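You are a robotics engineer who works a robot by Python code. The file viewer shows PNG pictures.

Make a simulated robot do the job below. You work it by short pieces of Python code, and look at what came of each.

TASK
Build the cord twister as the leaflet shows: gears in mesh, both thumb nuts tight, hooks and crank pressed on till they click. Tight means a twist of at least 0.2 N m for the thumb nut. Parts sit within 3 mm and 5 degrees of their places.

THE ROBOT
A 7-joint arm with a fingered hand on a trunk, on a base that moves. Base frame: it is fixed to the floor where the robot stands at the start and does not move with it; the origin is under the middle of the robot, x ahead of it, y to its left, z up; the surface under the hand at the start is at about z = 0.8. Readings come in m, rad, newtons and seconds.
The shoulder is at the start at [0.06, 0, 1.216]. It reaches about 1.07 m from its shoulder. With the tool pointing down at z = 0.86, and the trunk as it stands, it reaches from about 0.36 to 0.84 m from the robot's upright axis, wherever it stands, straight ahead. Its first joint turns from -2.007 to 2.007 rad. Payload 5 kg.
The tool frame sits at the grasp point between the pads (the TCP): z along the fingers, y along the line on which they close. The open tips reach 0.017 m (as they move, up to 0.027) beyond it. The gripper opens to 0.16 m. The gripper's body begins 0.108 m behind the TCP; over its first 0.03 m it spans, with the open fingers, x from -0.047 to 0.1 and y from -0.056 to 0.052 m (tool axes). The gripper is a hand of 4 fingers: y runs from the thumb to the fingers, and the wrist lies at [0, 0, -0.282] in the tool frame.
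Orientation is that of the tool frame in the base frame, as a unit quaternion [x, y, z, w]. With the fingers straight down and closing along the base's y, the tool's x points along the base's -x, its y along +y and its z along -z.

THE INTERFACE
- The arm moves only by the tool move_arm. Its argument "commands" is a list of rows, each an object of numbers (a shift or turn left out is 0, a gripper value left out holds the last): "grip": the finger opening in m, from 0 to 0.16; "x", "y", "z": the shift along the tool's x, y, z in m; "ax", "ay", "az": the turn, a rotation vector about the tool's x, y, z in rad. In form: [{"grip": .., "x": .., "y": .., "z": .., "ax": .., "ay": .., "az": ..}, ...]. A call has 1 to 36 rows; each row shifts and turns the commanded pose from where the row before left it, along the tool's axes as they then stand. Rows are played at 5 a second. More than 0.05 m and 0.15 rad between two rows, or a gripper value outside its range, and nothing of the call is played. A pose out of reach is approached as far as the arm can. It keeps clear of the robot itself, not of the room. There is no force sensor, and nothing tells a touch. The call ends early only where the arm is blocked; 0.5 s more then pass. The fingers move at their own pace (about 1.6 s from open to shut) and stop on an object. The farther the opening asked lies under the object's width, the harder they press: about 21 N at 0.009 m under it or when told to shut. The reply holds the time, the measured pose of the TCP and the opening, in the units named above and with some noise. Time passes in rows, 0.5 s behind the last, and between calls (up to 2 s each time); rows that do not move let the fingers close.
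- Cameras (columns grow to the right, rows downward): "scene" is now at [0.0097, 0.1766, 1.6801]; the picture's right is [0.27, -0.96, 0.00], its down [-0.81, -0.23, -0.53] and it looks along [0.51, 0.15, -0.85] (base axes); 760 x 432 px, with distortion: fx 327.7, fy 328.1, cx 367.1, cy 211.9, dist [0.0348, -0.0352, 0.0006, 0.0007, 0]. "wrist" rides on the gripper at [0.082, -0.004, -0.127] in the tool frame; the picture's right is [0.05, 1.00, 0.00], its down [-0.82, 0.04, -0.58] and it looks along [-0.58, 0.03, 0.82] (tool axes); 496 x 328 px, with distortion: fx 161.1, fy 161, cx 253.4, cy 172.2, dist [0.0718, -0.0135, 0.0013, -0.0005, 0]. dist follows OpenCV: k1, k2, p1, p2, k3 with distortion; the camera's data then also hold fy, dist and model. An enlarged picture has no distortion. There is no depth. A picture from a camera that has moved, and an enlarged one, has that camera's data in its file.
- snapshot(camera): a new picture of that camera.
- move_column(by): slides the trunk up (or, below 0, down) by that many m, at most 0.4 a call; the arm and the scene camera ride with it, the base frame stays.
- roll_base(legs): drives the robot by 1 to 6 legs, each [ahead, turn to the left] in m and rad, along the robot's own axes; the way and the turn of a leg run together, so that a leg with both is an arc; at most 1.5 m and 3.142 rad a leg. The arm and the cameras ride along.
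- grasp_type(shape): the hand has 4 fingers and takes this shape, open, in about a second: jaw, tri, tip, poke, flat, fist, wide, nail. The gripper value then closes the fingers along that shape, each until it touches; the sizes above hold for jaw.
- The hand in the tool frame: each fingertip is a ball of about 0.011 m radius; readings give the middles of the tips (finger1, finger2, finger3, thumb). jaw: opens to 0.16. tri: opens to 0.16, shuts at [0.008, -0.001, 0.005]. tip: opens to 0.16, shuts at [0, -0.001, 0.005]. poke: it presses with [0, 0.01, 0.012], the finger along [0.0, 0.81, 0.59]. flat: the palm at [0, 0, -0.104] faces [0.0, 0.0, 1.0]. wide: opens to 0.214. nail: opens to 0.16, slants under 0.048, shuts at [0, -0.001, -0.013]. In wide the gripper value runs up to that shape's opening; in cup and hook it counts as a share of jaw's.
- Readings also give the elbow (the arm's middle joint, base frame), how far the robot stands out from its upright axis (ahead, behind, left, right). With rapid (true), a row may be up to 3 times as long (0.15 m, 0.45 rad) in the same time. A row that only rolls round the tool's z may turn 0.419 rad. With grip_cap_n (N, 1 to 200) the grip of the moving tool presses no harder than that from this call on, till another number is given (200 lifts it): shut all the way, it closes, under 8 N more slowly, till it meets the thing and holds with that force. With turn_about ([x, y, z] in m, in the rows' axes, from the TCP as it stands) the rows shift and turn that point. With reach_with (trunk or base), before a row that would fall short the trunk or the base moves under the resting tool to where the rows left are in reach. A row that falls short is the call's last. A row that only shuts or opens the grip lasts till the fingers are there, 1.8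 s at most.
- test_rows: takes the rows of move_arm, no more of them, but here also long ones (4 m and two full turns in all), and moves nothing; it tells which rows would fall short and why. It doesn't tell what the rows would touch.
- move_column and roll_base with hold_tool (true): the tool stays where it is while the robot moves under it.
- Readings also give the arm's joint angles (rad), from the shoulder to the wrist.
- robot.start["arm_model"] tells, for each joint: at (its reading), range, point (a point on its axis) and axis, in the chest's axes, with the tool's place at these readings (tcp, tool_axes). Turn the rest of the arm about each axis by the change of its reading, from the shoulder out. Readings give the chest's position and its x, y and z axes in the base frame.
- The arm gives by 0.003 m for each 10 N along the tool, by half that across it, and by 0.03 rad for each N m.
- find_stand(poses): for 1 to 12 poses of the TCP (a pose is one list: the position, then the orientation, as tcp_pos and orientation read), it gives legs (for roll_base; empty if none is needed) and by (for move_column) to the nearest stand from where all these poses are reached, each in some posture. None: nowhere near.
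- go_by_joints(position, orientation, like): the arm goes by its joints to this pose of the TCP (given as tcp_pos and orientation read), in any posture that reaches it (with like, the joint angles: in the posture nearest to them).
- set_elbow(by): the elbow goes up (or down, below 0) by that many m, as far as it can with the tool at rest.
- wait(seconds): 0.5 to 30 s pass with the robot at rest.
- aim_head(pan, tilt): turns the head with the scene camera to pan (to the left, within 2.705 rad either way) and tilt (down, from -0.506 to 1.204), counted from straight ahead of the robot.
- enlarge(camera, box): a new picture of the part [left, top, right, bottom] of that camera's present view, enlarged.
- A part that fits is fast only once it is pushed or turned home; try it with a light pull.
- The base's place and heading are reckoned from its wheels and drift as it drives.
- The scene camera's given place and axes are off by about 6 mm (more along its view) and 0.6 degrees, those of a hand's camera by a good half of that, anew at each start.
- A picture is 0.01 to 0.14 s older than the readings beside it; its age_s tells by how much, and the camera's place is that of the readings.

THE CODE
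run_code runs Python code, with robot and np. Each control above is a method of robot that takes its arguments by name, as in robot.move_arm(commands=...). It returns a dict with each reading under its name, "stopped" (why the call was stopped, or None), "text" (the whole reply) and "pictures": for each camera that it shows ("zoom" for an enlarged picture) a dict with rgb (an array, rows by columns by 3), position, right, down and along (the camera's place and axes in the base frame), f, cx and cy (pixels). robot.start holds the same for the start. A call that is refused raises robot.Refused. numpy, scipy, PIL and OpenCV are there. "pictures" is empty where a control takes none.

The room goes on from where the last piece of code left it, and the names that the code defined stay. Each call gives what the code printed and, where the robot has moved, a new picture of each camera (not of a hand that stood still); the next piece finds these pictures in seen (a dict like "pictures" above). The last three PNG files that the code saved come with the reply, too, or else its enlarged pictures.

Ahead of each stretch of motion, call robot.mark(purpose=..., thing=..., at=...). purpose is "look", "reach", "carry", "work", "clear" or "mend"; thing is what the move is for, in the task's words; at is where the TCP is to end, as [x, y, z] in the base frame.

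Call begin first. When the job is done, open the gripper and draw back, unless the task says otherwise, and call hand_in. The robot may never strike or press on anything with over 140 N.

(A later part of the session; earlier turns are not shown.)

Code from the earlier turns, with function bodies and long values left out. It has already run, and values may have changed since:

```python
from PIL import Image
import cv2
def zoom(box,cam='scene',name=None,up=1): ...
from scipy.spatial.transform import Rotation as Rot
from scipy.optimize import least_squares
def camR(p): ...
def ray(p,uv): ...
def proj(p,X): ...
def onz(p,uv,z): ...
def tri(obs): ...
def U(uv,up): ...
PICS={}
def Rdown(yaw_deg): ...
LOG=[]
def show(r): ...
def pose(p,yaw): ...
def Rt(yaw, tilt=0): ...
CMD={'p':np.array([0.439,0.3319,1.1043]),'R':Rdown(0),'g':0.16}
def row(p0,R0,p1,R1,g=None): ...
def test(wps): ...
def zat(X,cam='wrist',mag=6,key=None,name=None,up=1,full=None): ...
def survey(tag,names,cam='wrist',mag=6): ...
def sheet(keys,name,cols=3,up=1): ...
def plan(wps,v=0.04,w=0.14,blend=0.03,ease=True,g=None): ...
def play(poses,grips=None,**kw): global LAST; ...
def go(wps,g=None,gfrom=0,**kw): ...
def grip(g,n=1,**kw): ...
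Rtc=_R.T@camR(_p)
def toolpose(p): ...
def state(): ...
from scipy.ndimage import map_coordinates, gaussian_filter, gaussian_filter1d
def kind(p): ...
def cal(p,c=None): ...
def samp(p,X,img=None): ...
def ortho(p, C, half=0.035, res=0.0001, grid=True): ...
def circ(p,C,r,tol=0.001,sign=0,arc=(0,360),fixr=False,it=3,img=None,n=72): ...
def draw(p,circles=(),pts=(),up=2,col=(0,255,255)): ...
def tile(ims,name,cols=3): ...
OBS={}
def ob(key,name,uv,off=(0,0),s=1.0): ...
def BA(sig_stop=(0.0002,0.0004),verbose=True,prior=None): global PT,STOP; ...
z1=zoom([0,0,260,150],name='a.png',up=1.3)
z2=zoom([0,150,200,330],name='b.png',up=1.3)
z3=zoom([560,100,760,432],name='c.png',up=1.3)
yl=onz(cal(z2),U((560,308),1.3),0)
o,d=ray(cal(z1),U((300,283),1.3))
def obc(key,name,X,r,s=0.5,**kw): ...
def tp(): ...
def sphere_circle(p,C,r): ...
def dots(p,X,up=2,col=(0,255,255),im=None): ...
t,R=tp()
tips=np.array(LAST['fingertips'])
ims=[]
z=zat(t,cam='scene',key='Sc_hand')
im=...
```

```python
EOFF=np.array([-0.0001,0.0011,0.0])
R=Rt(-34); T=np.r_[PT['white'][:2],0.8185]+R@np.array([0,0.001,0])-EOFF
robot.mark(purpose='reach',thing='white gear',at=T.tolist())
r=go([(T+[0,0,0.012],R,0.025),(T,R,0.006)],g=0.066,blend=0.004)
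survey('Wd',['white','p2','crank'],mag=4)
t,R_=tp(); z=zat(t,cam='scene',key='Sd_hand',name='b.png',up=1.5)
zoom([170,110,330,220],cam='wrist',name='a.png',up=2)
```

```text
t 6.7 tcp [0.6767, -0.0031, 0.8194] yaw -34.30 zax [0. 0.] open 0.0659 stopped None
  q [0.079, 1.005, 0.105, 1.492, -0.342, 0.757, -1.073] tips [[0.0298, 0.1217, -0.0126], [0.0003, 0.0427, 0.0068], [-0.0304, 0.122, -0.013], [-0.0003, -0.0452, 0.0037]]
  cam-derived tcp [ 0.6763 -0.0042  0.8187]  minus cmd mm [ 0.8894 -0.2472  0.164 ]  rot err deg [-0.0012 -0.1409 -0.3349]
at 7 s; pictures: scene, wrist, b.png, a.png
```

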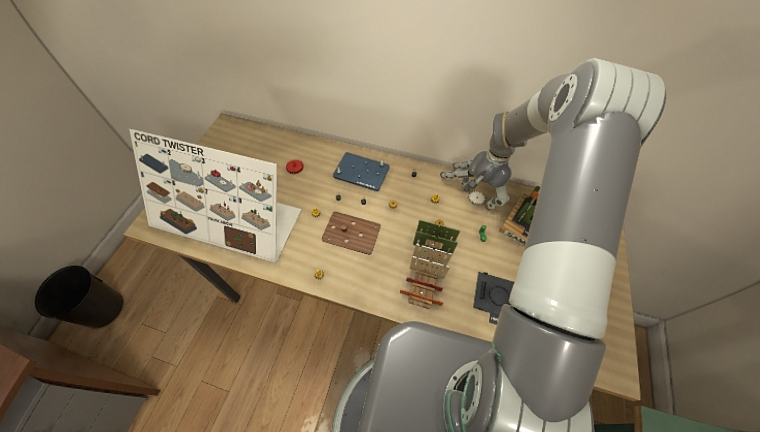

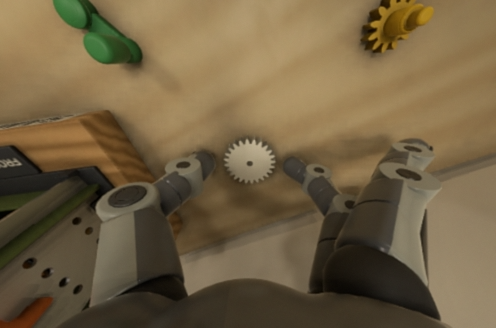

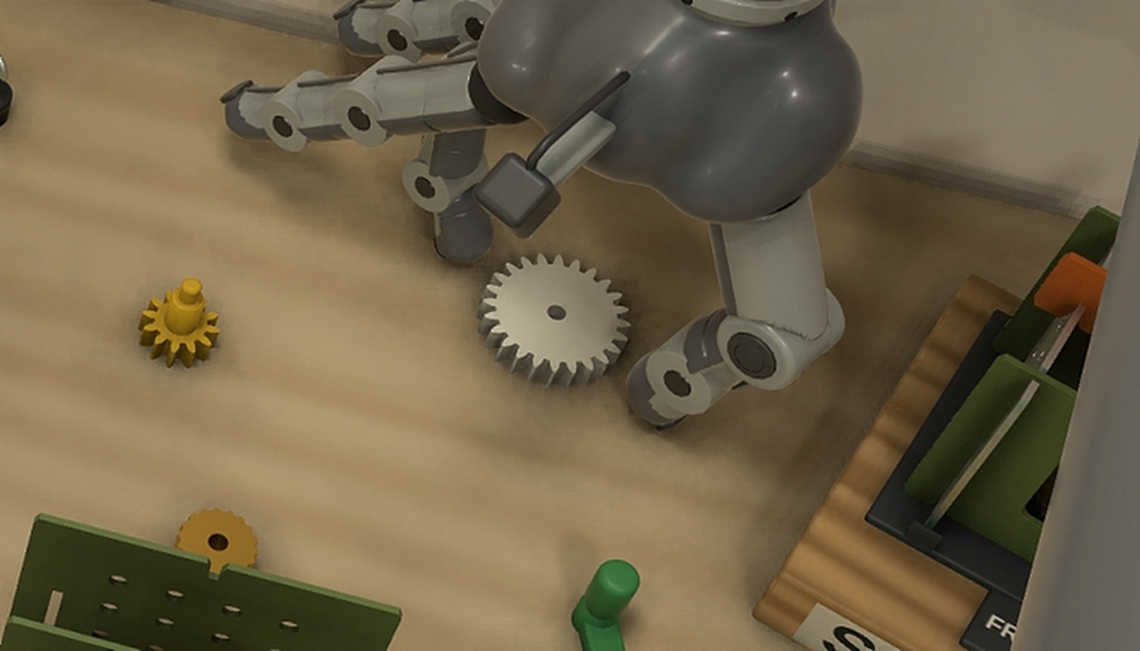

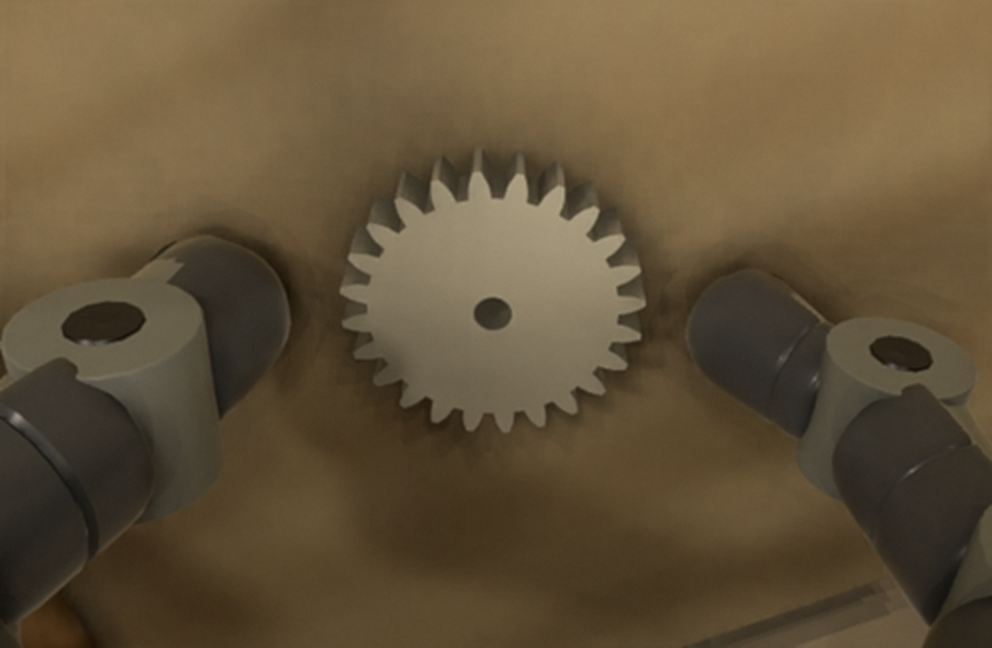

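```python
def gear_model(N,b=0.00035,off=0.0004,m=0.002):
    rp=m*N/2; rb=rp*np.cos(np.radians(20)); rt=rp+m-off; rr=rp-1.25*m-off; inv=lambda a:np.tan(a)-a
    def psi(r): return np.pi/(2*N)+inv(np.radians(20))-inv(np.arccos(min(1,rb/r)))-b/r
    P=[];T=[]
    for k in range(N):
        a0=2*np.pi*k/N
        for sg in (-1,1):
            for r in np.linspace(rr+0.0009,rt-0.0006,4):
                f=lambda r:np.array([r*np.cos(a0+sg*psi(r)),r*np.sin(a0+sg*psi(r)),0])
                P.append(f(r)); d=f(r+1e-5)-f(r-1e-5); T.append(-sg*d/np.linalg.norm(d))
        for r,a in ((rt,a0),(rr,a0+np.pi/N*0.85),(rr,a0+np.pi/N*1.15)):
            P.append([r*np.cos(a),r*np.sin(a),0]); T.append([-np.sin(a),np.cos(a),0])
    return np.array(P),np.array(T)
def circ_model(r,z=0,c=(0,0),n=36,arc=(0,360),inner=False):
    th=np.radians(np.linspace(arc[0],arc[1],n,endpoint=False))
    return np.stack([c[0]+r*np.cos(th),c[1]+r*np.sin(th),z+0*th],1),np.stack([-np.sin(th),np.cos(th),0*th],1)*(-1 if inner else 1)
def cat(*ms): return np.vstack([m[0] for m in ms]),np.vstack([m[1] for m in ms])
def objR(x): return Rot.from_rotvec([x[4],x[5],0]).as_matrix()@Rot.from_euler('z',x[3]).as_matrix()
def fit(ps,model,x0,free=(0,1,2,3),rng=(6,4,3,2),sign=0,mask=None,prior=None,show_=None,up=2):
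    """x = x,y,z,spin,tiltx,tilty; model(points,tangents) or function(p,x); edge search along the normals"""
    ps=ps if isinstance(ps,list) else [ps]
    x=np.array(list(x0)+[0]*(6-len(x0)),float); free=list(free)
    for R_ in rng:
        D=[]
        for p in ps:
            P,T=model(p,x) if callable(model) else model
            W=P@objR(x).T+x[:3]; uv=proj(p,W); t=proj(p,W+1e-4*T@objR(x).T)-uv; t/=np.linalg.norm(t,axis=1)[:,None]
            nr=np.stack([-t[:,1],t[:,0]],1); H_,W_=p['rgb'].shape[:2]
            ok=(uv[:,0]>R_+2)&(uv[:,0]<W_-R_-3)&(uv[:,1]>R_+2)&(uv[:,1]<H_-R_-3)
            if mask is not None: ok&=mask(p,P,W,uv)
            P,uv,nr=P[ok],uv[ok],nr[ok]
            if len(P)==0: continue
            s=np.arange(-R_-1.5,R_+1.51,0.25); Q=uv[:,None]+nr[:,None]*s[None,:,None]
            V=np.stack([map_coordinates(p['rgb'][...,k].astype(float),[Q[...,1],Q[...,0]],order=1,mode='nearest') for k in range(3)],-1)
            G=gaussian_filter1d(V,3,axis=1,order=1,mode='nearest')*4
            g=np.linalg.norm(G,axis=2) if sign==0 else np.maximum(sign*G.sum(2),0)
            g=g[:,5:-5]; s2=s[5:-5]; j=np.argmax(g*np.exp(-0.5*(s2/(1.5*R_))**2),1); i=np.arange(len(j)); jj=np.clip(j,1,len(s2)-2)
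            a,b,c=g[i,jj-1],g[i,jj],g[i,jj+1]; dd=np.clip(0.5*(a-c)/np.minimum(a-2*b+c,-1e-9),-1,1)
            w=np.minimum(g[i,j]/6.,1)*((j>0)&(j<len(s2)-1))
            D.append((p,P,uv+nr*(s2[jj]+dd*0.25)[:,None],nr,w))
        def f(y):
            xx=x.copy(); xx[free]=y; res=[w*((proj(p,P@objR(xx).T+xx[:3])-E)*nr).sum(1) for p,P,E,nr,w in D]
            if prior: res.append(np.array(prior(xx)))
            return np.concatenate(res)
        s_=least_squares(f,x[free],loss='cauchy',f_scale=0.5,x_scale=[1e-3 if k<3 else 2e-2 for k in free]); x[free]=s_.x
    ww=np.concatenate([d[4] for d in D]); e=np.abs(s_.fun[:len(ww)][ww>0.3])
    info='n %d med %.2f px inl %.2f'%(len(e),np.median(e),(e<0.8).mean())
    if show_ is not None:
        for p,P,E,nr,w in D:
            im=cv2.resize(p['rgb'],None,fx=up,fy=up,interpolation=cv2.INTER_CUBIC)
            for a in (proj(p,P@objR(x).T+x[:3])+.5)*up-.5: cv2.circle(im,(int(round(a[0])),int(round(a[1]))),1,(0,255,255),-1)
            show_.append(im)
    return x,info
def px(x): return 'xyz %s spin %.2f tilt %s'%(np.array2string(x[:3]*1000,precision=2),np.degrees(x[3]),np.degrees(x[4:]).round(2))
MW=cat(gear_model(24),circ_model(0.0032,inner=True))
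zat(PT['white'],key='Wd_white6',mag=5.5)
ims=[]
for k in ['Wb_white','Wc_white','Wd_white6','Sa_white','Sd_hand']:
    p=cal(PICS[k]); x0=np.r_[PT['white'],np.radians(3.6)]
    if k[1]=='d' and k[0]=='W':
        C,_,_=circ(p,PT['white'],0.0032,tol=0.002,sign=1); x0[:3]=C
    x,i=fit(p,MW,x0,free=(0,1,3),show_=ims if k[1] in 'cd' else None); print(k,px(x),i)
    x,i=fit(p,MW,x,free=(0,1,2,3,4,5)); print('   free',px(x),i)
tile(ims[:2],'a.png',2)
```

```text
Wb_white xyz [674.57  -3.35 811.44] spin 3.57 tilt [0. 0.] n 300 med 0.17 px inl 0.88
   free xyz [674.6   -3.39 811.39] spin 3.47 tilt [-0.18  0.18] n 300 med 0.14 px inl 0.87
Wc_white xyz [674.72  -3.66 811.44] spin 3.68 tilt [0. 0.] n 300 med 0.23 px inl 0.81
   free xyz [674.74  -3.67 811.39] spin 3.65 tilt [0.02 0.31] n 300 med 0.18 px inl 0.81
Wd_white6 xyz [675.71  -5.14 811.44] spin 3.55 tilt [0. 0.] n 299 med 0.56 px inl 0.66
   free xyz [676.14  -5.42 810.6 ] spin 3.55 tilt [0.06 0.1 ] n 298 med 0.22 px inl 0.76
Sa_white xyz [674.77  -3.68 811.44] spin 3.60 tilt [0. 0.] n 300 med 0.12 px inl 1.00
   free xyz [673.61  -3.37 812.95] spin 3.55 tilt [-0.07  0.22] n 300 med 0.12 px inl 1.00
Sd_hand xyz [674.98  -3.68 811.44] spin 3.58 tilt [0. 0.] n 300 med 0.14 px inl 0.99
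   free xyz [673.14  -3.18 813.83] spin 3.52 tilt [-0.1   0.36] n 300 med 0.13 px inl 0.99
at 7 s; pictures: a.png
```

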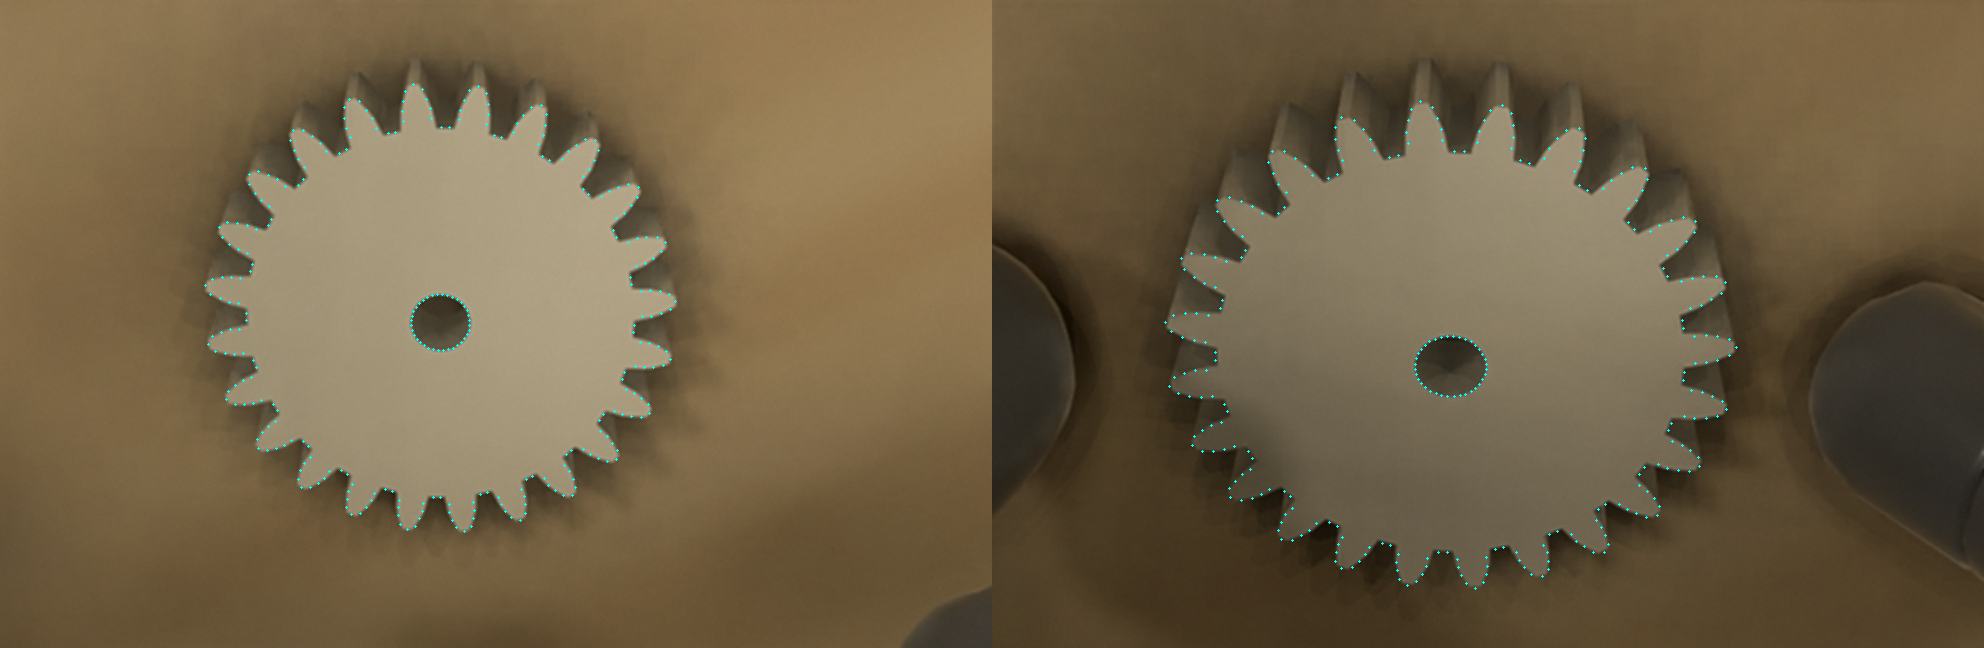

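```python
for k in ['S0_full','Sa_full','Sb_full','Sc_hand','Sd_hand']: print(k,PICS[k]['position'],PICS[k]['right'],PICS[k]['along'])
print([l['chest position'] for l in LOG])
cm={'a':(np.array([0.439,0.3319,1.1043]),Rt(0)),'b':(np.array([0.6,0.25,0.99]),Rt(0)),'c':(np.array([0.678,-0.005,0.885]),Rt(-35)),'d':(CMD['p'].copy(),CMD['R'])}
rd=dict(zip('abcd',LOG))
c0=np.mean([np.array(rd[k]['tcp_pos'])-cm[k][0] for k in 'abcd'],0); print('c0',c0)
tt=[cm[k][1].T@(np.array(PICS['W'+k+'_full']['position'])-cm[k][0]-c0) for k in 'abcd']; print(np.array(tt))
ttc=np.mean(tt,0)
rv=[Rot.from_matrix(Rot.from_quat(rd[k]['orientation']).as_matrix().T@camR(PICS['W'+k+'_full'])@Rtc.T).as_rotvec() for k in 'abcd']; print(np.degrees(rv))
Rtc=Rot.from_rotvec(np.mean(rv,0)).as_matrix()@Rtc
CMD['p']=CMD['p']+c0; C0=c0
def fuse(p,cp,cR,r,wc=0.6):
    t,R=toolpose(p); tr=np.array(r['tcp_pos']); Rr=Rot.from_quat(r['orientation']).as_matrix()
    e=0.55*Rot.from_matrix(R@cR.T).as_rotvec()+0.45*Rot.from_matrix(Rr@cR.T).as_rotvec()
    e=e*np.array([1-wc,1-wc,1.0])
    return wc*cp+(1-wc)*(t+tr)/2, Rot.from_rotvec(e).as_matrix()@cR
def setpose(p,t,R):
    if 'raw' not in p: p['raw']={k:p[k] for k in('position','right','down','along')}
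    p['tool']=(t,R); p['position']=t+R@ttc; p['right'],p['down'],p['along']=(R@Rtc).T
FT={k:fuse(PICS['W'+k+'_full'],cm[k][0]+c0,cm[k][1],rd[k]) for k in 'abcd'}; FT['0']=FT['a']
SC={k:PICS['Sa_full'][k] for k in('position','right','down','along')}
for k,p in PICS.items():
    if k[0]=='W': setpose(p,*FT[k[1]])
    else: p.update(SC)
WC=[0.6]
def zoom(box,cam='scene',name=None,up=1):
    r=robot.enlarge(camera=cam, box=[int(b) for b in box]); z=r['pictures']['zoom']
    if cam=='wrist': setpose(z,*NOW)
    else: z.update(SC)
    if name:
        im=Image.fromarray(z['rgb'])
        if up!=1: im=im.resize((int(im.width*up),int(im.height*up)),Image.LANCZOS)
        im.save(name)
    return z
def state():
    global NOW,RAW
    p=robot.snapshot(camera='wrist')['pictures']['wrist']; t,R=toolpose(p); NOW=fuse(p,CMD['p'],CMD['R'],LAST,WC[0]); RAW=(t+np.array(LAST['tcp_pos']))/2
    print('  cmd',CMD['p'],' cam-cmd',((t-CMD['p'])*1000).round(1),'read-cmd',((np.array(LAST['tcp_pos'])-CMD['p'])*1000).round(1),'rot err',np.degrees(Rot.from_matrix(R@CMD['R'].T).as_rotvec()).round(2),'chest z',LAST['chest position'][2])
state()
def tipobs(key,name,x): 
    p=cal(PICS[key]); OBS[(key,name)]=(proj(p,x)[0],0.3)
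# white gear: four tooth tips from the model fit serve as precise points
for k in ['Wb_white','Wc_white','Wd_white6','Sa_white']:
    p=cal(PICS[k]); x0=np.r_[PT['white'],np.radians(3.6)]
    C,_,_=circ(p,PT['white'],0.0032,tol=0.002,sign=1); x0[:3]=C
    x,i=fit(p,MW,x0,free=(0,1,3)); x,i=fit(p,MW,x,free=(0,1,2,3,4,5)); print(k,px(x),i)
    tipobs(k,'white',x[:3])
    for j in range(4): tipobs(k,'wt%d'%j,x[:3]+objR(x)@np.array([np.cos(j*np.pi/2),np.sin(j*np.pi/2),0])*0.023)
BA(sig_stop=(0.0003,0.001))
```

```text
S0_full [0.0097 0.1766 1.6801] [ 0.273  -0.962   0.0001] [ 0.5141  0.1457 -0.8452]
Sa_full [0.0097 0.1766 1.6801] [ 0.273  -0.962   0.0001] [ 0.5141  0.1457 -0.8452]
Sb_full [0.0097 0.1768 1.6801] [ 0.273  -0.962   0.0003] [ 0.5141  0.1457 -0.8453]
Sc_hand [0.0094 0.1768 1.6801] [ 0.273  -0.962   0.0003] [ 0.5143  0.1457 -0.8452]
Sd_hand [0.0094 0.1764 1.6802] [ 0.273  -0.962   0.0001] [ 0.5143  0.1459 -0.8451]
[[0.001, 0.0016, 1.2153], [0.001, 0.0017, 1.2153], [0.0008, 0.0017, 1.2153], [0.0007, 0.0015, 1.2154]]
c0 [0.0005 0.001  0.0004]
[[ 0.0821 -0.0056 -0.127 ]
 [ 0.0819 -0.0045 -0.1266]
 [ 0.0823 -0.0044 -0.1274]
 [ 0.0809 -0.0051 -0.127 ]]
[[-0.0172 -0.0057  0.1089]
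 [ 0.0299  0.004   0.2073]
 [ 0.0401  0.0079 -0.1251]
 [-0.0781 -0.1172  0.0368]]
  cmd [ 0.6759 -0.0029  0.8189]  cam-cmd [ 0.7 -1.   0.1] read-cmd [ 0.8 -0.2  0.5] rot err [ 0.01 -0.11 -0.28] chest z 1.2154
Wb_white xyz [675.47  -3.36 811.93] spin 3.54 tilt [-0.15  0.08] n 300 med 0.14 px inl 0.87
Wc_white xyz [674.94  -4.15 811.07] spin 3.56 tilt [0.03 0.26] n 300 med 0.18 px inl 0.81
Wd_white6 xyz [675.72  -4.66 810.58] spin 3.54 tilt [0.06 0.19] n 298 med 0.22 px inl 0.76
Sa_white xyz [673.61  -3.37 812.95] spin 3.55 tilt [-0.07  0.22] n 300 med 0.12 px inl 1.00
cost 12.10693661095619 n 80
w [ 2.6401 -1.1237 -3.1608  3.5845 -0.8779  0.3677] +- [1.528  1.6699 2.6519 2.5393 1.8984 2.9625]
s [ 2.1235  3.6237 -0.977  -2.9848  1.6107 11.7634] +- [2.4152 2.9727 2.6318 3.0643 2.3981 2.8257]
Wa [ 0.0904 -0.0157 -0.0174  0.1999  0.0038 -0.0421]
Wb [-0.1439 -0.0357 -0.0156  0.2802 -0.1114 -0.1568]
Wc [-0.014   0.1659  0.2365 -0.5158 -0.1196  0.2994]
Wd [ 0.1162 -0.1363 -0.2302  0.1585  0.1927 -0.083 ]
cknob [ 0.5584 -0.0293  0.8323] +- [1.4 1.4 3. ] []
col1 [0.653  0.4511 0.8257] +- [2.2 1.9 3.4] [('Wa', (-0.3, -1.2)), ('Sb', (-0.1, -1.1))]
col2 [0.7219 0.3212 0.8244] +- [2.6 1.9 3.9] []
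h_end [0.4555 0.4072 0.8074] +- [1.9 1.7 3.9] []
h_far [0.4845 0.3514 0.8076] +- [1.9 1.5 3.9] []
h_near [0.4218 0.3542 0.8072] +- [1.7 1.5 3.6] []
h_red [0.4517 0.3188 0.8071] +- [1.7 1.5 3.6] []
h_s1 [0.4137 0.4068 0.807 ] +- [1.8 1.6 3.7] []
h_s2 [0.4902 0.2815 0.8068] +- [1.7 1.5 3.6] []
hub [ 0.5333 -0.0375  0.8121] +- [1.3 1.4 3.1] [('Wb', (0.3, -1.1))]
knob [0.4553 0.3719 0.8236] +- [1.9 1.6 4. ] []
nut1 [0.5815 0.2487 0.8159] +- [1.6 1.5 3.1] []
nut2 [0.5481 0.0973 0.8153] +- [1.4 1.4 3. ] []
p1 [0.4876 0.4743 0.8347] +- [2.4 2.2 4.7] []
p2 [0.6367 0.1231 0.8334] +- [1.6 1.5 3. ] []
p3 [0.2991 0.3965 0.834 ] +- [1.6 1.5 3.4] []
pinC [0.6857 0.36   0.8186] +- [4.8 2.  6.4] []
pinEnd [0.6807 0.3236 0.8197] +- [2.2 1.8 3.6] []
pinFar [0.7191 0.3747 0.8183] +- [5.7 2.2 7. ] []
pinNear [0.6551 0.3812 0.8198] +- [2.1 1.9 3.4] []
pinR [0.69   0.4119 0.8198] +- [2.3 2.  3.5] []
red [0.646  0.6095 0.8325] +- [2.6 2.4 3.6] []
stud1 [0.6531 0.4511 0.8435] +- [2.1 1.9 3.3] []
stud2 [0.7238 0.3219 0.8411] +- [2.6 1.9 3.8] []
white [ 0.6756 -0.0049  0.811 ] +- [1.6 1.6 2.9] []
wt0 [ 0.6986 -0.0036  0.811 ] +- [1.6 1.6 2.9] []
wt1 [0.6743 0.0181 0.811 ] +- [1.6 1.6 2.9] []
wt2 [ 0.6525 -0.0062  0.8109] +- [1.5 1.5 2.9] []
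wt3 [ 0.6769 -0.0279  0.811 ] +- [1.6 1.6 2.9] []
at 7 s; pictures: none, as the robot has not moved
```

```python
def ingrip(x,now=None):
    t,R=NOW if now is None else now
    return R.T@(x[:3]-t), R.T@objR(x)
p=cal(PICS['Wd_white6']); x,i=fit(p,MW,np.r_[PT['white'],np.radians(3.6)],free=(0,1,2,3,4,5)); print('before',px(x),ingrip(x)[0]*1000)
r=grip(0.0,grip_cap_n=10)
z=zat(PT['white'],key='We_white',mag=5); ims=[]
x,i=fit(cal(z),MW,x,free=(0,1,3),rng=(10,6,4)); x,i=fit(cal(z),MW,x,free=(0,1,2,3,4,5),show_=ims); print('after',px(x),i,ingrip(x)[0]*1000)
tile(ims,'a.png',1); XW=x
```

```text
before xyz [675.54  -5.06 811.25] spin 3.28 tilt [ 0.06 -0.06] [-0.5149 -1.938   7.7973]
t 8.3 tcp [0.6768, -0.0031, 0.8192] yaw -34.30 zax [-0.0006 -0.0019] open 0.0443 stopped None
  q [0.077, 1.007, 0.105, 1.492, -0.344, 0.757, -1.073] tips [[0.0299, 0.1158, -0.0081], [-0.0001, 0.0326, 0.0062], [-0.0299, 0.1168, -0.0075], [-0.0007, -0.0349, 0.0043]]
  cmd [ 0.6759 -0.0029  0.8189]  cam-cmd [ 0.8 -0.9 -0.1] read-cmd [ 0.9 -0.2  0.3] rot err [-0.04 -0.08 -0.28] chest z 1.2154
after xyz [675.03  -5.66 811.34] spin 3.15 tilt [ 0.04 -0.09] n 282 med 0.23 px inl 0.77 [-0.4062 -2.7528  7.6221]
at 8 s; pictures: scene, wrist, a.png
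```

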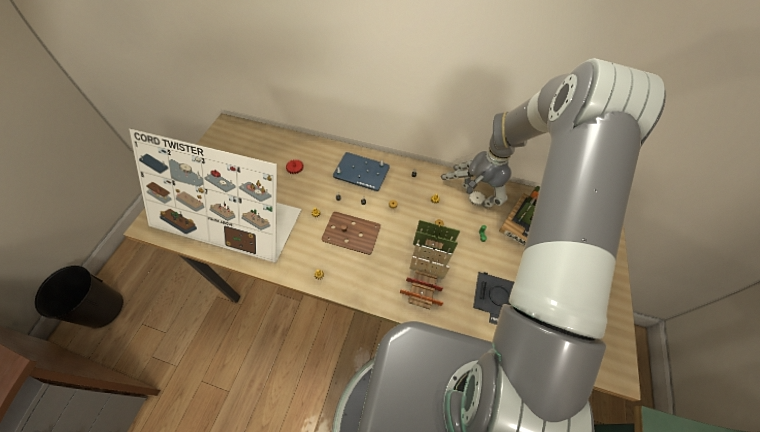

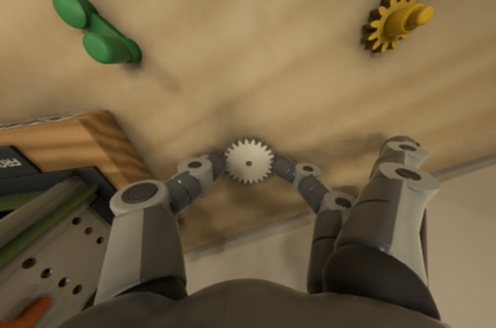

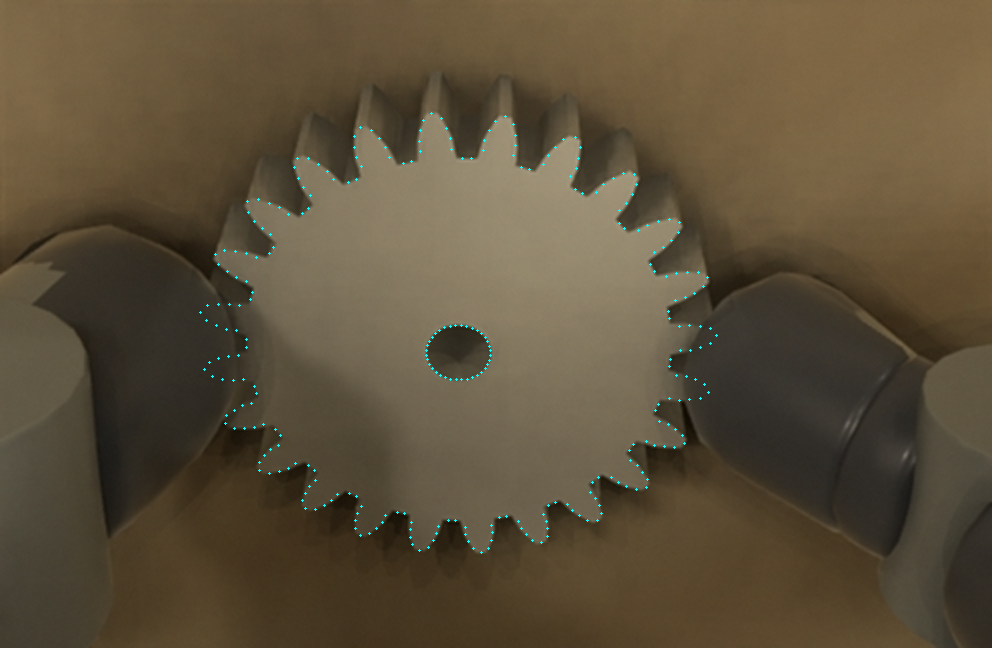

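```python
G_=ingrip(XW)
def held(G,now=None):
    t,R=NOW if now is None else now
    Ro=R@G[1]; sp=np.arctan2(Ro[1,0],Ro[0,0]); tl=Rot.from_matrix(Ro@Rot.from_euler('z',-sp).as_matrix()).as_rotvec()
    return np.r_[t+R@G[0],sp,tl[:2]]
robot.mark(purpose='carry',thing='white gear',at=[0.686,0.361,0.828])
r=go([(CMD['p']+[0,0,0.012],CMD['R'],0.008),(CMD['p']+[0,0,0.04],CMD['R'],0.02)],blend=0)
x=held(G_); z=zat(x[:3],key='Wf_white',mag=5); ims=[]
x,i=fit(cal(z),MW,x,free=(0,1,2,3,4,5),rng=(10,6,4,3,2),show_=ims); print('after',px(x),i,ingrip(x)[0]*1000)
tile(ims,'a.png',1); XW=x
```

```text
t 9.6 tcp [0.6748, -0.0024, 0.8583] yaw -34.30 zax [0. 0.] open 0.0213 stopped None
  q [0.082, 0.93, 0.112, 1.52, -0.351, 0.813, -1.094] tips [[0.03, 0.1238, -0.0142], [-0.0003, 0.0211, 0.0066], [-0.0289, 0.1252, -0.0154], [0.0002, -0.025, 0.0034]]
  cmd [ 0.6759 -0.0029  0.8589]  cam-cmd [-1.2 -0.2 -1. ] read-cmd [-1.1  0.5 -0.6] rot err [-0.1  -0.03 -0.31] chest z 1.2153
after xyz [674.36  -5.63 849.93] spin 3.94 tilt [ 2.47 -0.95] n 80 med 0.53 px inl 0.74 [-0.6695 -2.8926  8.6682]
at 10 s; pictures: scene, wrist, a.png
```

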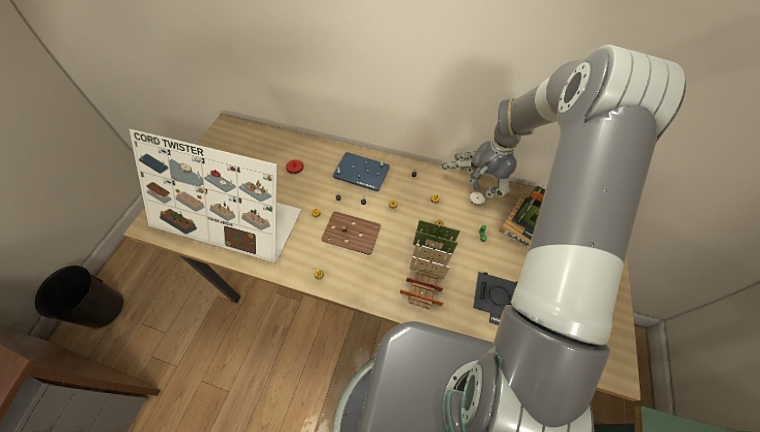

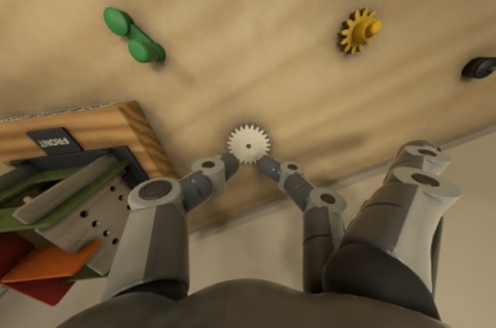

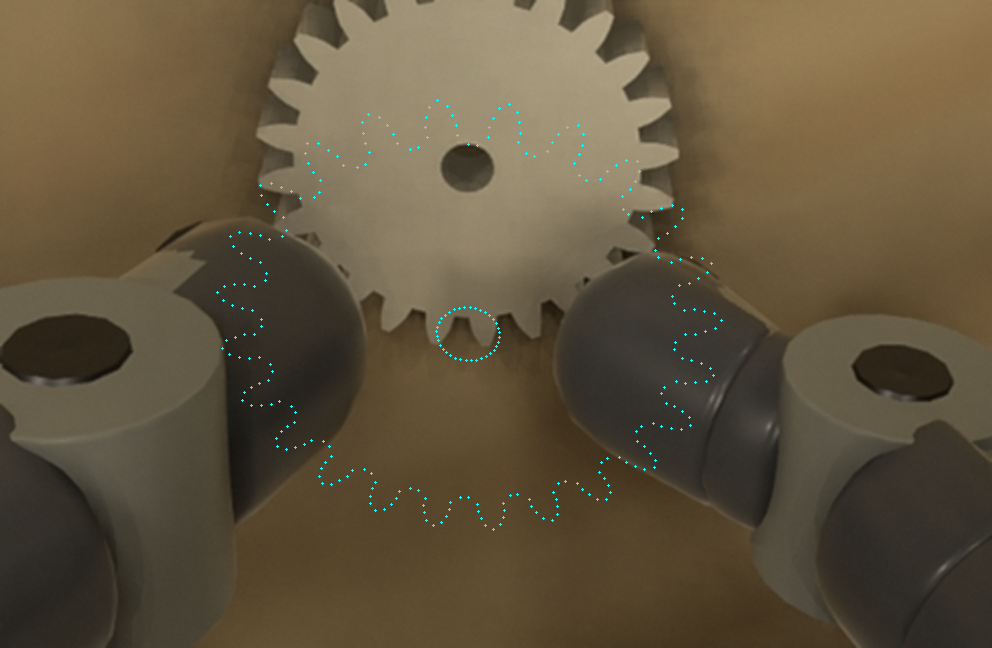

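```python
z=zat(PT['white'],key='Wf_white',mag=5)
x,i=fit(cal(z),MW,np.r_[PT['white'],np.radians(3.2)],free=(0,1,3),rng=(12,8,4)); x,i=fit(cal(z),MW,x,free=(0,1,2,3,4,5)); print(px(x),i,ingrip(x)[0]*1000)
XW=x; R=CMD['R']
T=np.r_[x[:2],0.8160]+R@np.array([0,0.002,0])
robot.mark(purpose='mend',thing='white gear',at=T.tolist())
r=grip(0.064)
r=go([(T+[0,0,0.010],R,0.02),(T,R,0.004)],blend=0.002)
z=zat(x[:3],key='Wg_white',mag=3.5); ims=[]
x,i=fit(cal(z),MW,x,free=(0,1,3),rng=(12,8,4)); x,i=fit(cal(z),MW,x,free=(0,1,2,3,4,5),show_=ims); print(px(x),i,ingrip(x)[0]*1000)
tile(ims,'a.png',1)
z=zat(x[:3],cam='scene',key='Sg_hand',name='b.png',up=1.5)
```

```text
xyz [673.69  -6.34 812.11] spin 3.00 tilt [0.24 0.07] n 237 med 0.20 px inl 0.79 [-0.5063 -3.8473 46.4937]
t 11.3 tcp [0.6749, -0.0025, 0.8579] yaw -34.30 zax [-0.0006 -0.0019] open 0.0632 stopped None
  q [0.082, 0.932, 0.112, 1.518, -0.351, 0.815, -1.094] tips [[0.0301, 0.1256, -0.0159], [-0.0006, 0.0432, 0.0072], [-0.0289, 0.1252, -0.0154], [0.0005, -0.045, 0.0049]]
  cmd [ 0.6759 -0.0029  0.8589]  cam-cmd [-1.1 -0.2 -1.2] read-cmd [-1.   0.4 -1. ] rot err [-0.12  0.02 -0.31] chest z 1.2153
t 12.6 tcp [0.6744, -0.0035, 0.8189] yaw -34.30 zax [0.0006 0.0019] open 0.0633 stopped None
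  q [0.082, 1.007, 0.108, 1.496, -0.344, 0.752, -1.073] tips [[0.0301, 0.1256, -0.0159], [0.0004, 0.0415, 0.0061], [-0.0289, 0.1252, -0.0154], [0.0005, -0.045, 0.0049]]
  cmd [ 0.6748 -0.0047  0.816 ]  cam-cmd [-0.5  0.4  3.1] read-cmd [-0.4  1.2  2.9] rot err [ 0.1  -0.02 -0.27] chest z 1.2167
xyz [673.87  -6.56 809.95] spin 2.96 tilt [0.03 0.1 ] n 300 med 0.16 px inl 0.85 [-0.6081 -2.2386  7.2482]
at 13 s; pictures: scene, wrist, a.png, b.png
```

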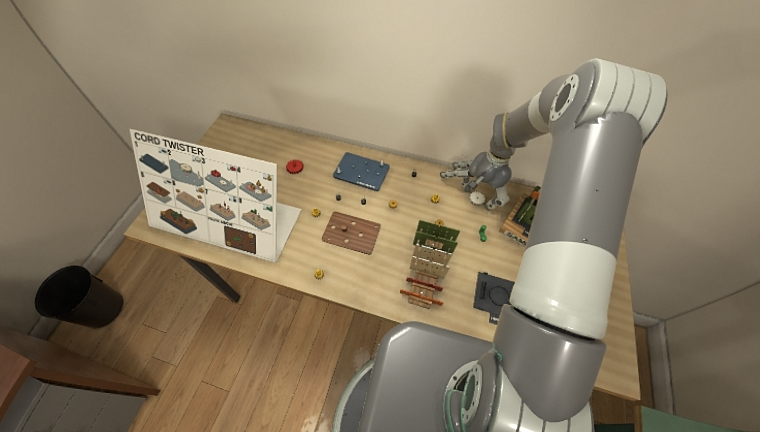

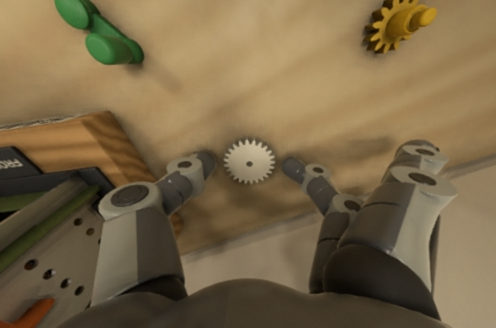

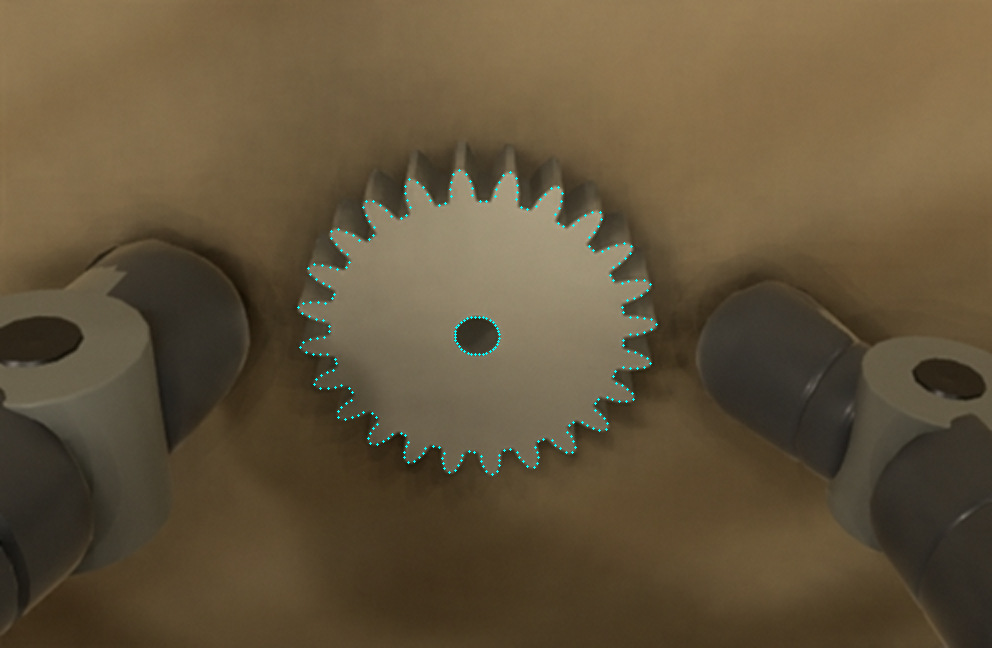

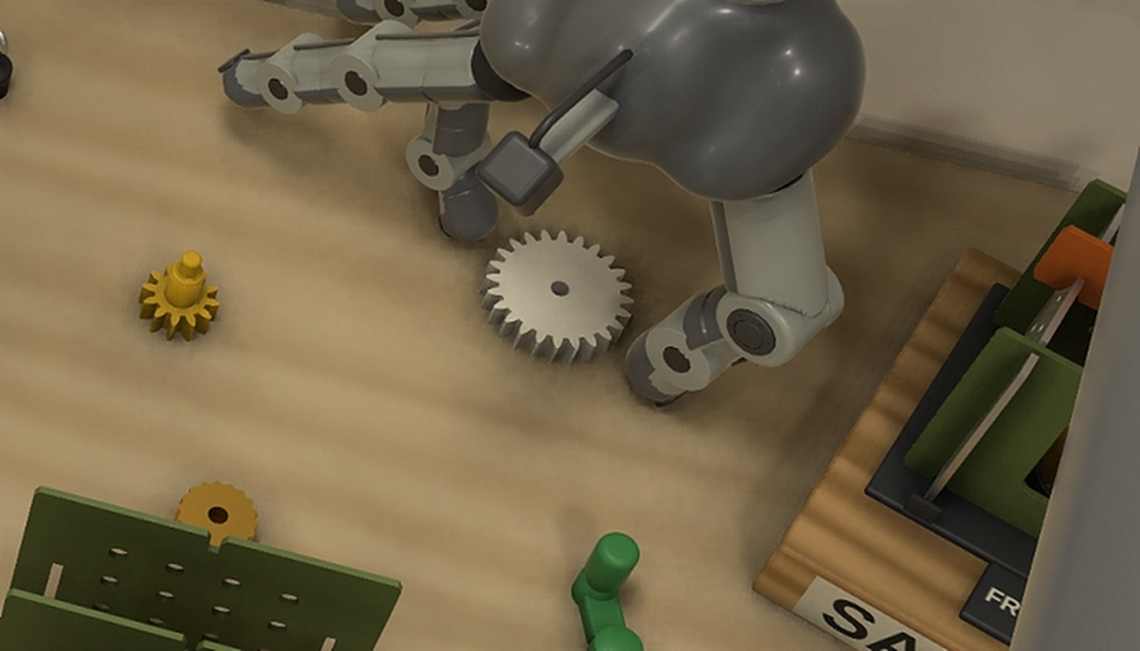

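```python
WC[0]=0.2
p=cal(PICS['Wg_white']); XW=x
# thickness: fit the near teeth's lower outline
P,T_=gear_model(24); cam=np.array(p['position']); d=(cam-x[:3])[:2]; d/=np.linalg.norm(d)
Pw=P@objR(x).T; sel=(np.linalg.norm(P[:,:2],axis=1)>0.0245)&((Pw[:,:2]@d)>0.017)
for h in (0.009,0.010,0.011):
    xb,i=fit(p,(P[sel],T_[sel]),x-np.array([0,0,h,0,0,0]),free=(2,),rng=(3,2)); print('thick',(x[2]-xb[2])*1000,i)
r=play([(CMD['p']+[0,0,0.002],CMD['R']),(CMD['p']+[0,0,0.002],CMD['R'])],[None,0.0],grip_cap_n=4)
def look_white(key,x,mag=4):
    z=zat(x[:3],key=key,mag=mag); ims=[]
    x,i=fit(cal(z),MW,x,free=(0,1,2,3),rng=(12,8,4)); x,i=fit(cal(z),MW,x,free=(0,1,2,3,4,5),show_=ims); print(px(x),i,'in tool',ingrip(x)[0]*1000)
    tile(ims,'a.png',1); return x
XW=look_white('Wh_white',XW)
z=zat(x[:3],cam='scene',key='Sh_hand',name='b.png',up=1.5)
```

```text
thick 9.925232112507176 n 18 med 0.35 px inl 0.72
thick 9.9264925884337 n 18 med 0.35 px inl 0.72
thick 9.927020236366602 n 18 med 0.35 px inl 0.72
t 13.5 tcp [0.6741, -0.0055, 0.8183] yaw -34.33 zax [0.0012 0.0038] open 0.0545 stopped None
  q [0.086, 1.004, 0.11, 1.499, -0.342, 0.749, -1.073] tips [[0.0301, 0.1256, -0.0159], [0.0001, 0.0385, 0.0062], [-0.0289, 0.1252, -0.0154], [0.0001, -0.0396, 0.0035]]
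  cmd [ 0.6748 -0.0047  0.818 ]  cam-cmd [-0.2 -0.4  1.1] read-cmd [-0.7 -0.8  0.3] rot err [ 0.07 -0.22 -0.22] chest z 1.2165
xyz [673.52  -6.79 811.47] spin 2.97 tilt [-0.01  0.07] n 300 med 0.17 px inl 0.82 in tool [-0.142  -1.853   7.0999]
at 13 s; pictures: scene, wrist, a.png, b.png
```

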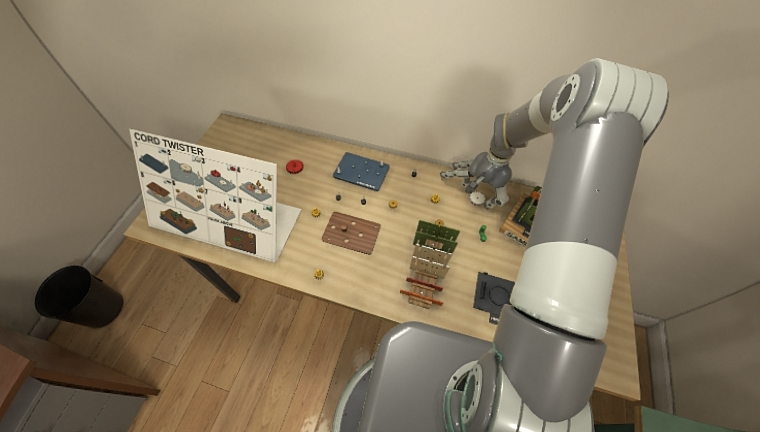

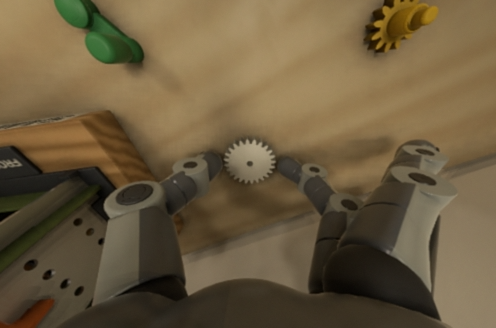

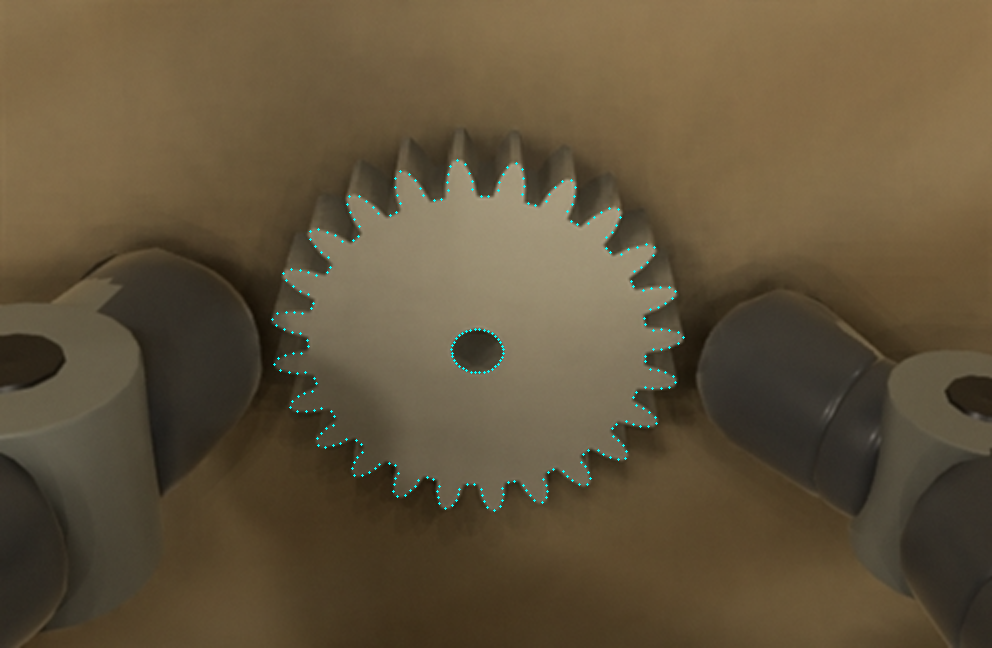

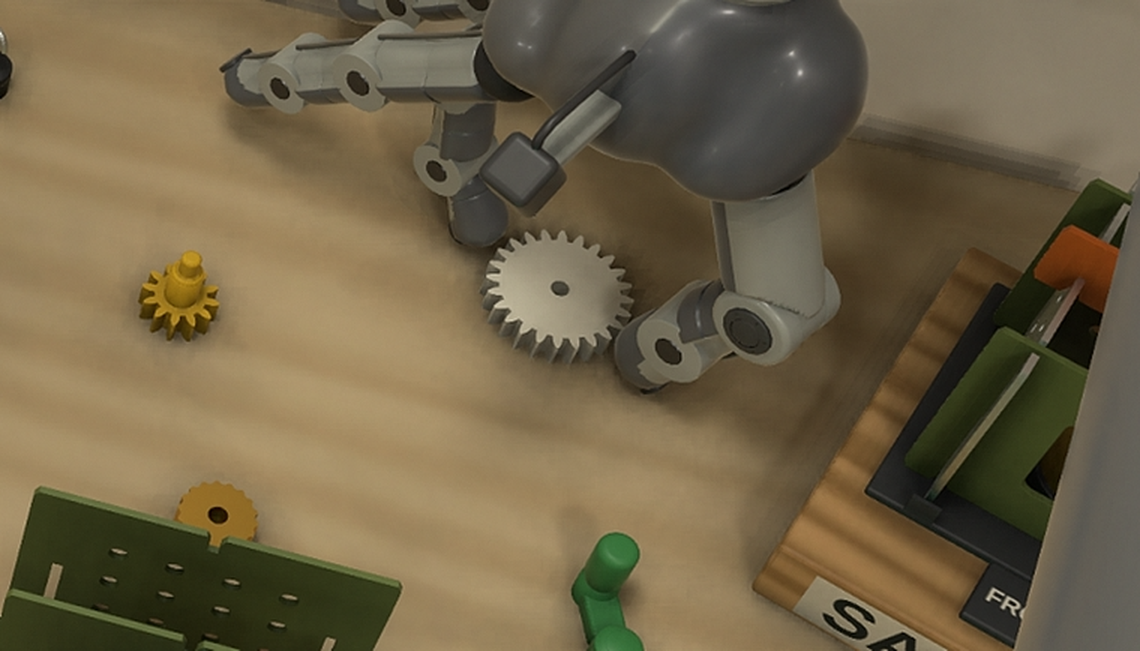

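```python
def wait(s):
    global LAST
    LAST=robot.wait(seconds=s); show(LAST); state(); return LAST
r=wait(1.0)
XW=look_white('Wi_white',XW)
z=zat(x[:3],cam='scene',key='Si_hand',name='b.png',up=1.5)
```

```text
t 14.5 tcp [0.674, -0.0057, 0.8182] yaw -34.30 zax [ 0.0019 -0.0006] open 0.0461 stopped None
  q [0.082, 1.005, 0.106, 1.497, -0.344, 0.75, -1.073] tips [[0.0301, 0.1182, -0.009], [0.0001, 0.0336, 0.0056], [-0.0302, 0.1179, -0.0095], [-0.0004, -0.0338, 0.0044]]
  cmd [ 0.6748 -0.0047  0.818 ]  cam-cmd [-0.5  0.2 -0.6] read-cmd [-0.8 -1.   0.2] rot err [ 0.08 -0.02 -0.35] chest z 1.2165
xyz [673.44  -6.52 810.71] spin 2.94 tilt [0.07 0.03] n 286 med 0.19 px inl 0.81 in tool [-0.1418 -1.7441  7.1213]
at 14 s; pictures: scene, wrist, a.png, b.png
```

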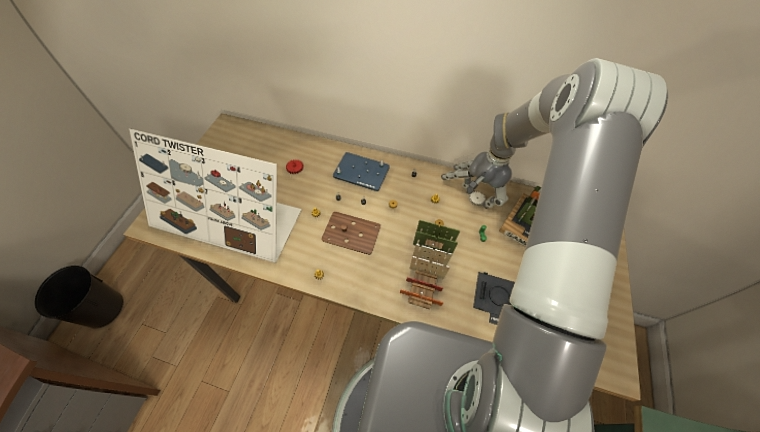

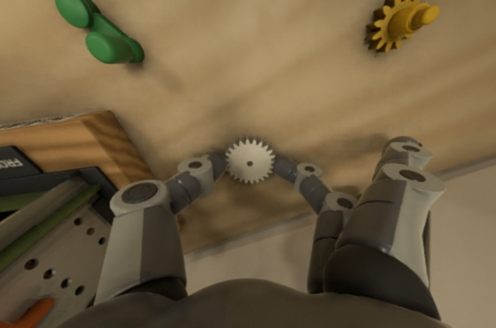

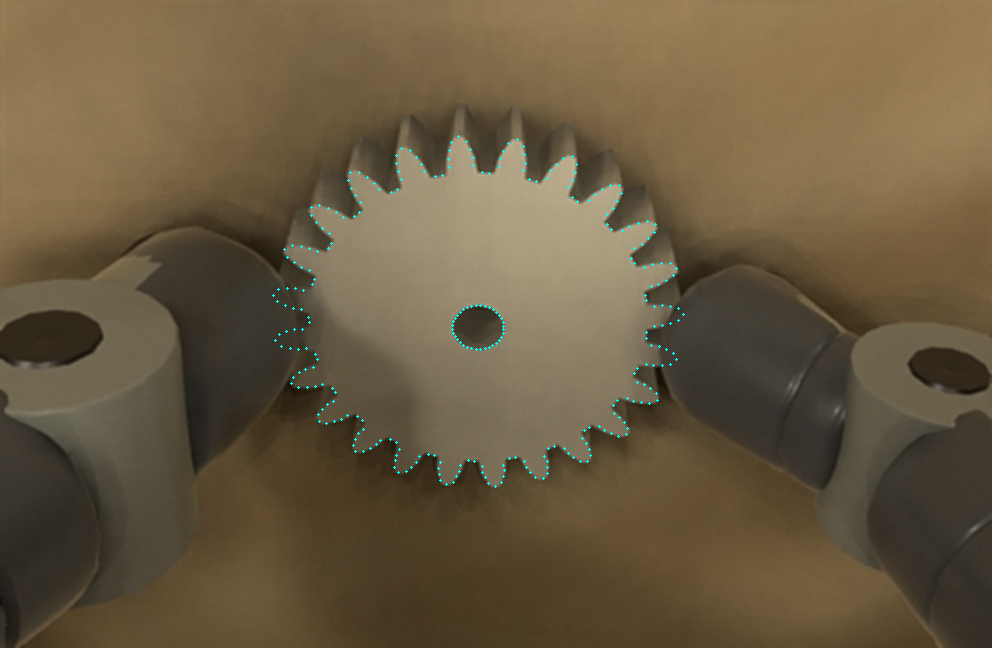

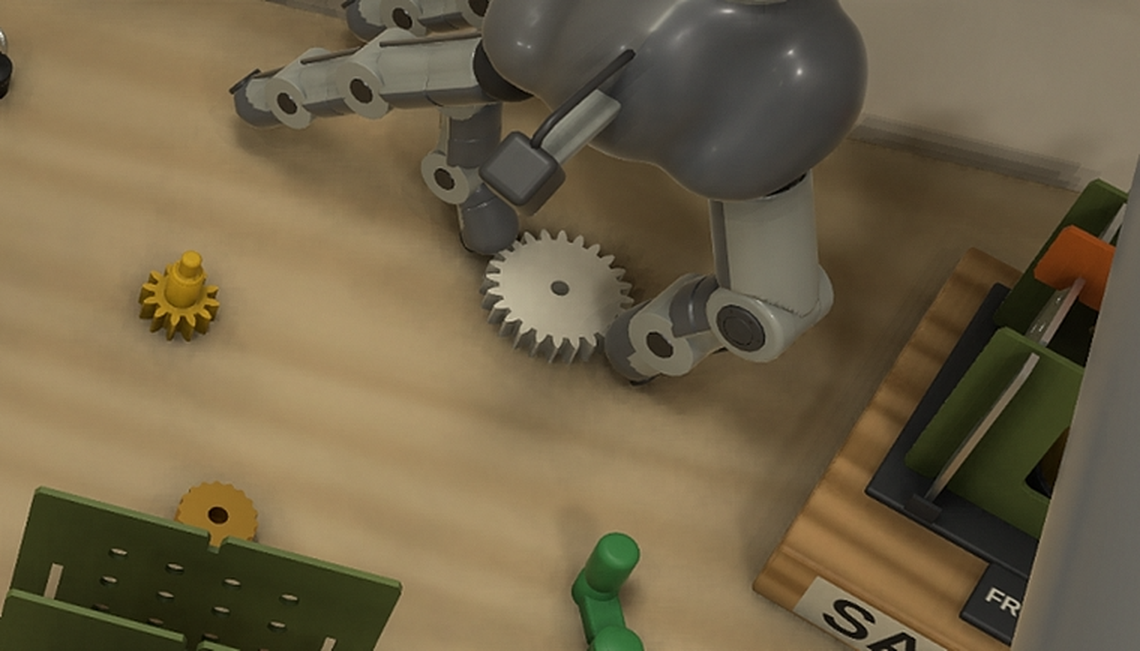

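```python
WC[0]=0.6
r=go([(CMD['p']+[0,0,0.006],CMD['R'],0.003)],ease=False)
XW=look_white('Wj_white',XW+np.array([0,0,0.003,0,0,0]))
z=zat(x[:3],cam='scene',key='Sj_hand',name='b.png',up=1.5)
```

```text
t 15.4 tcp [0.6752, -0.0059, 0.8222] yaw -34.30 zax [-0.0006 -0.0019] open 0.0396 stopped None
  q [0.082, 0.997, 0.108, 1.499, -0.346, 0.761, -1.075] tips [[0.0301, 0.1057, -0.0006], [0.0, 0.029, 0.0058], [-0.0302, 0.1122, -0.0045], [0.0, -0.03, 0.0037]]
  cmd [ 0.6748 -0.0047  0.824 ]  cam-cmd [-0.4  0.3 -1.1] read-cmd [ 0.4 -1.2 -1.8] rot err [-0.05  0.15 -0.32] chest z 1.2159
xyz [673.37  -7.44 811.47] spin 2.96 tilt [ 0.07 -0.  ] n 260 med 0.19 px inl 0.82 in tool [-0.2642 -2.9157 11.9505]
at 15 s; pictures: scene, wrist, a.png, b.png
```

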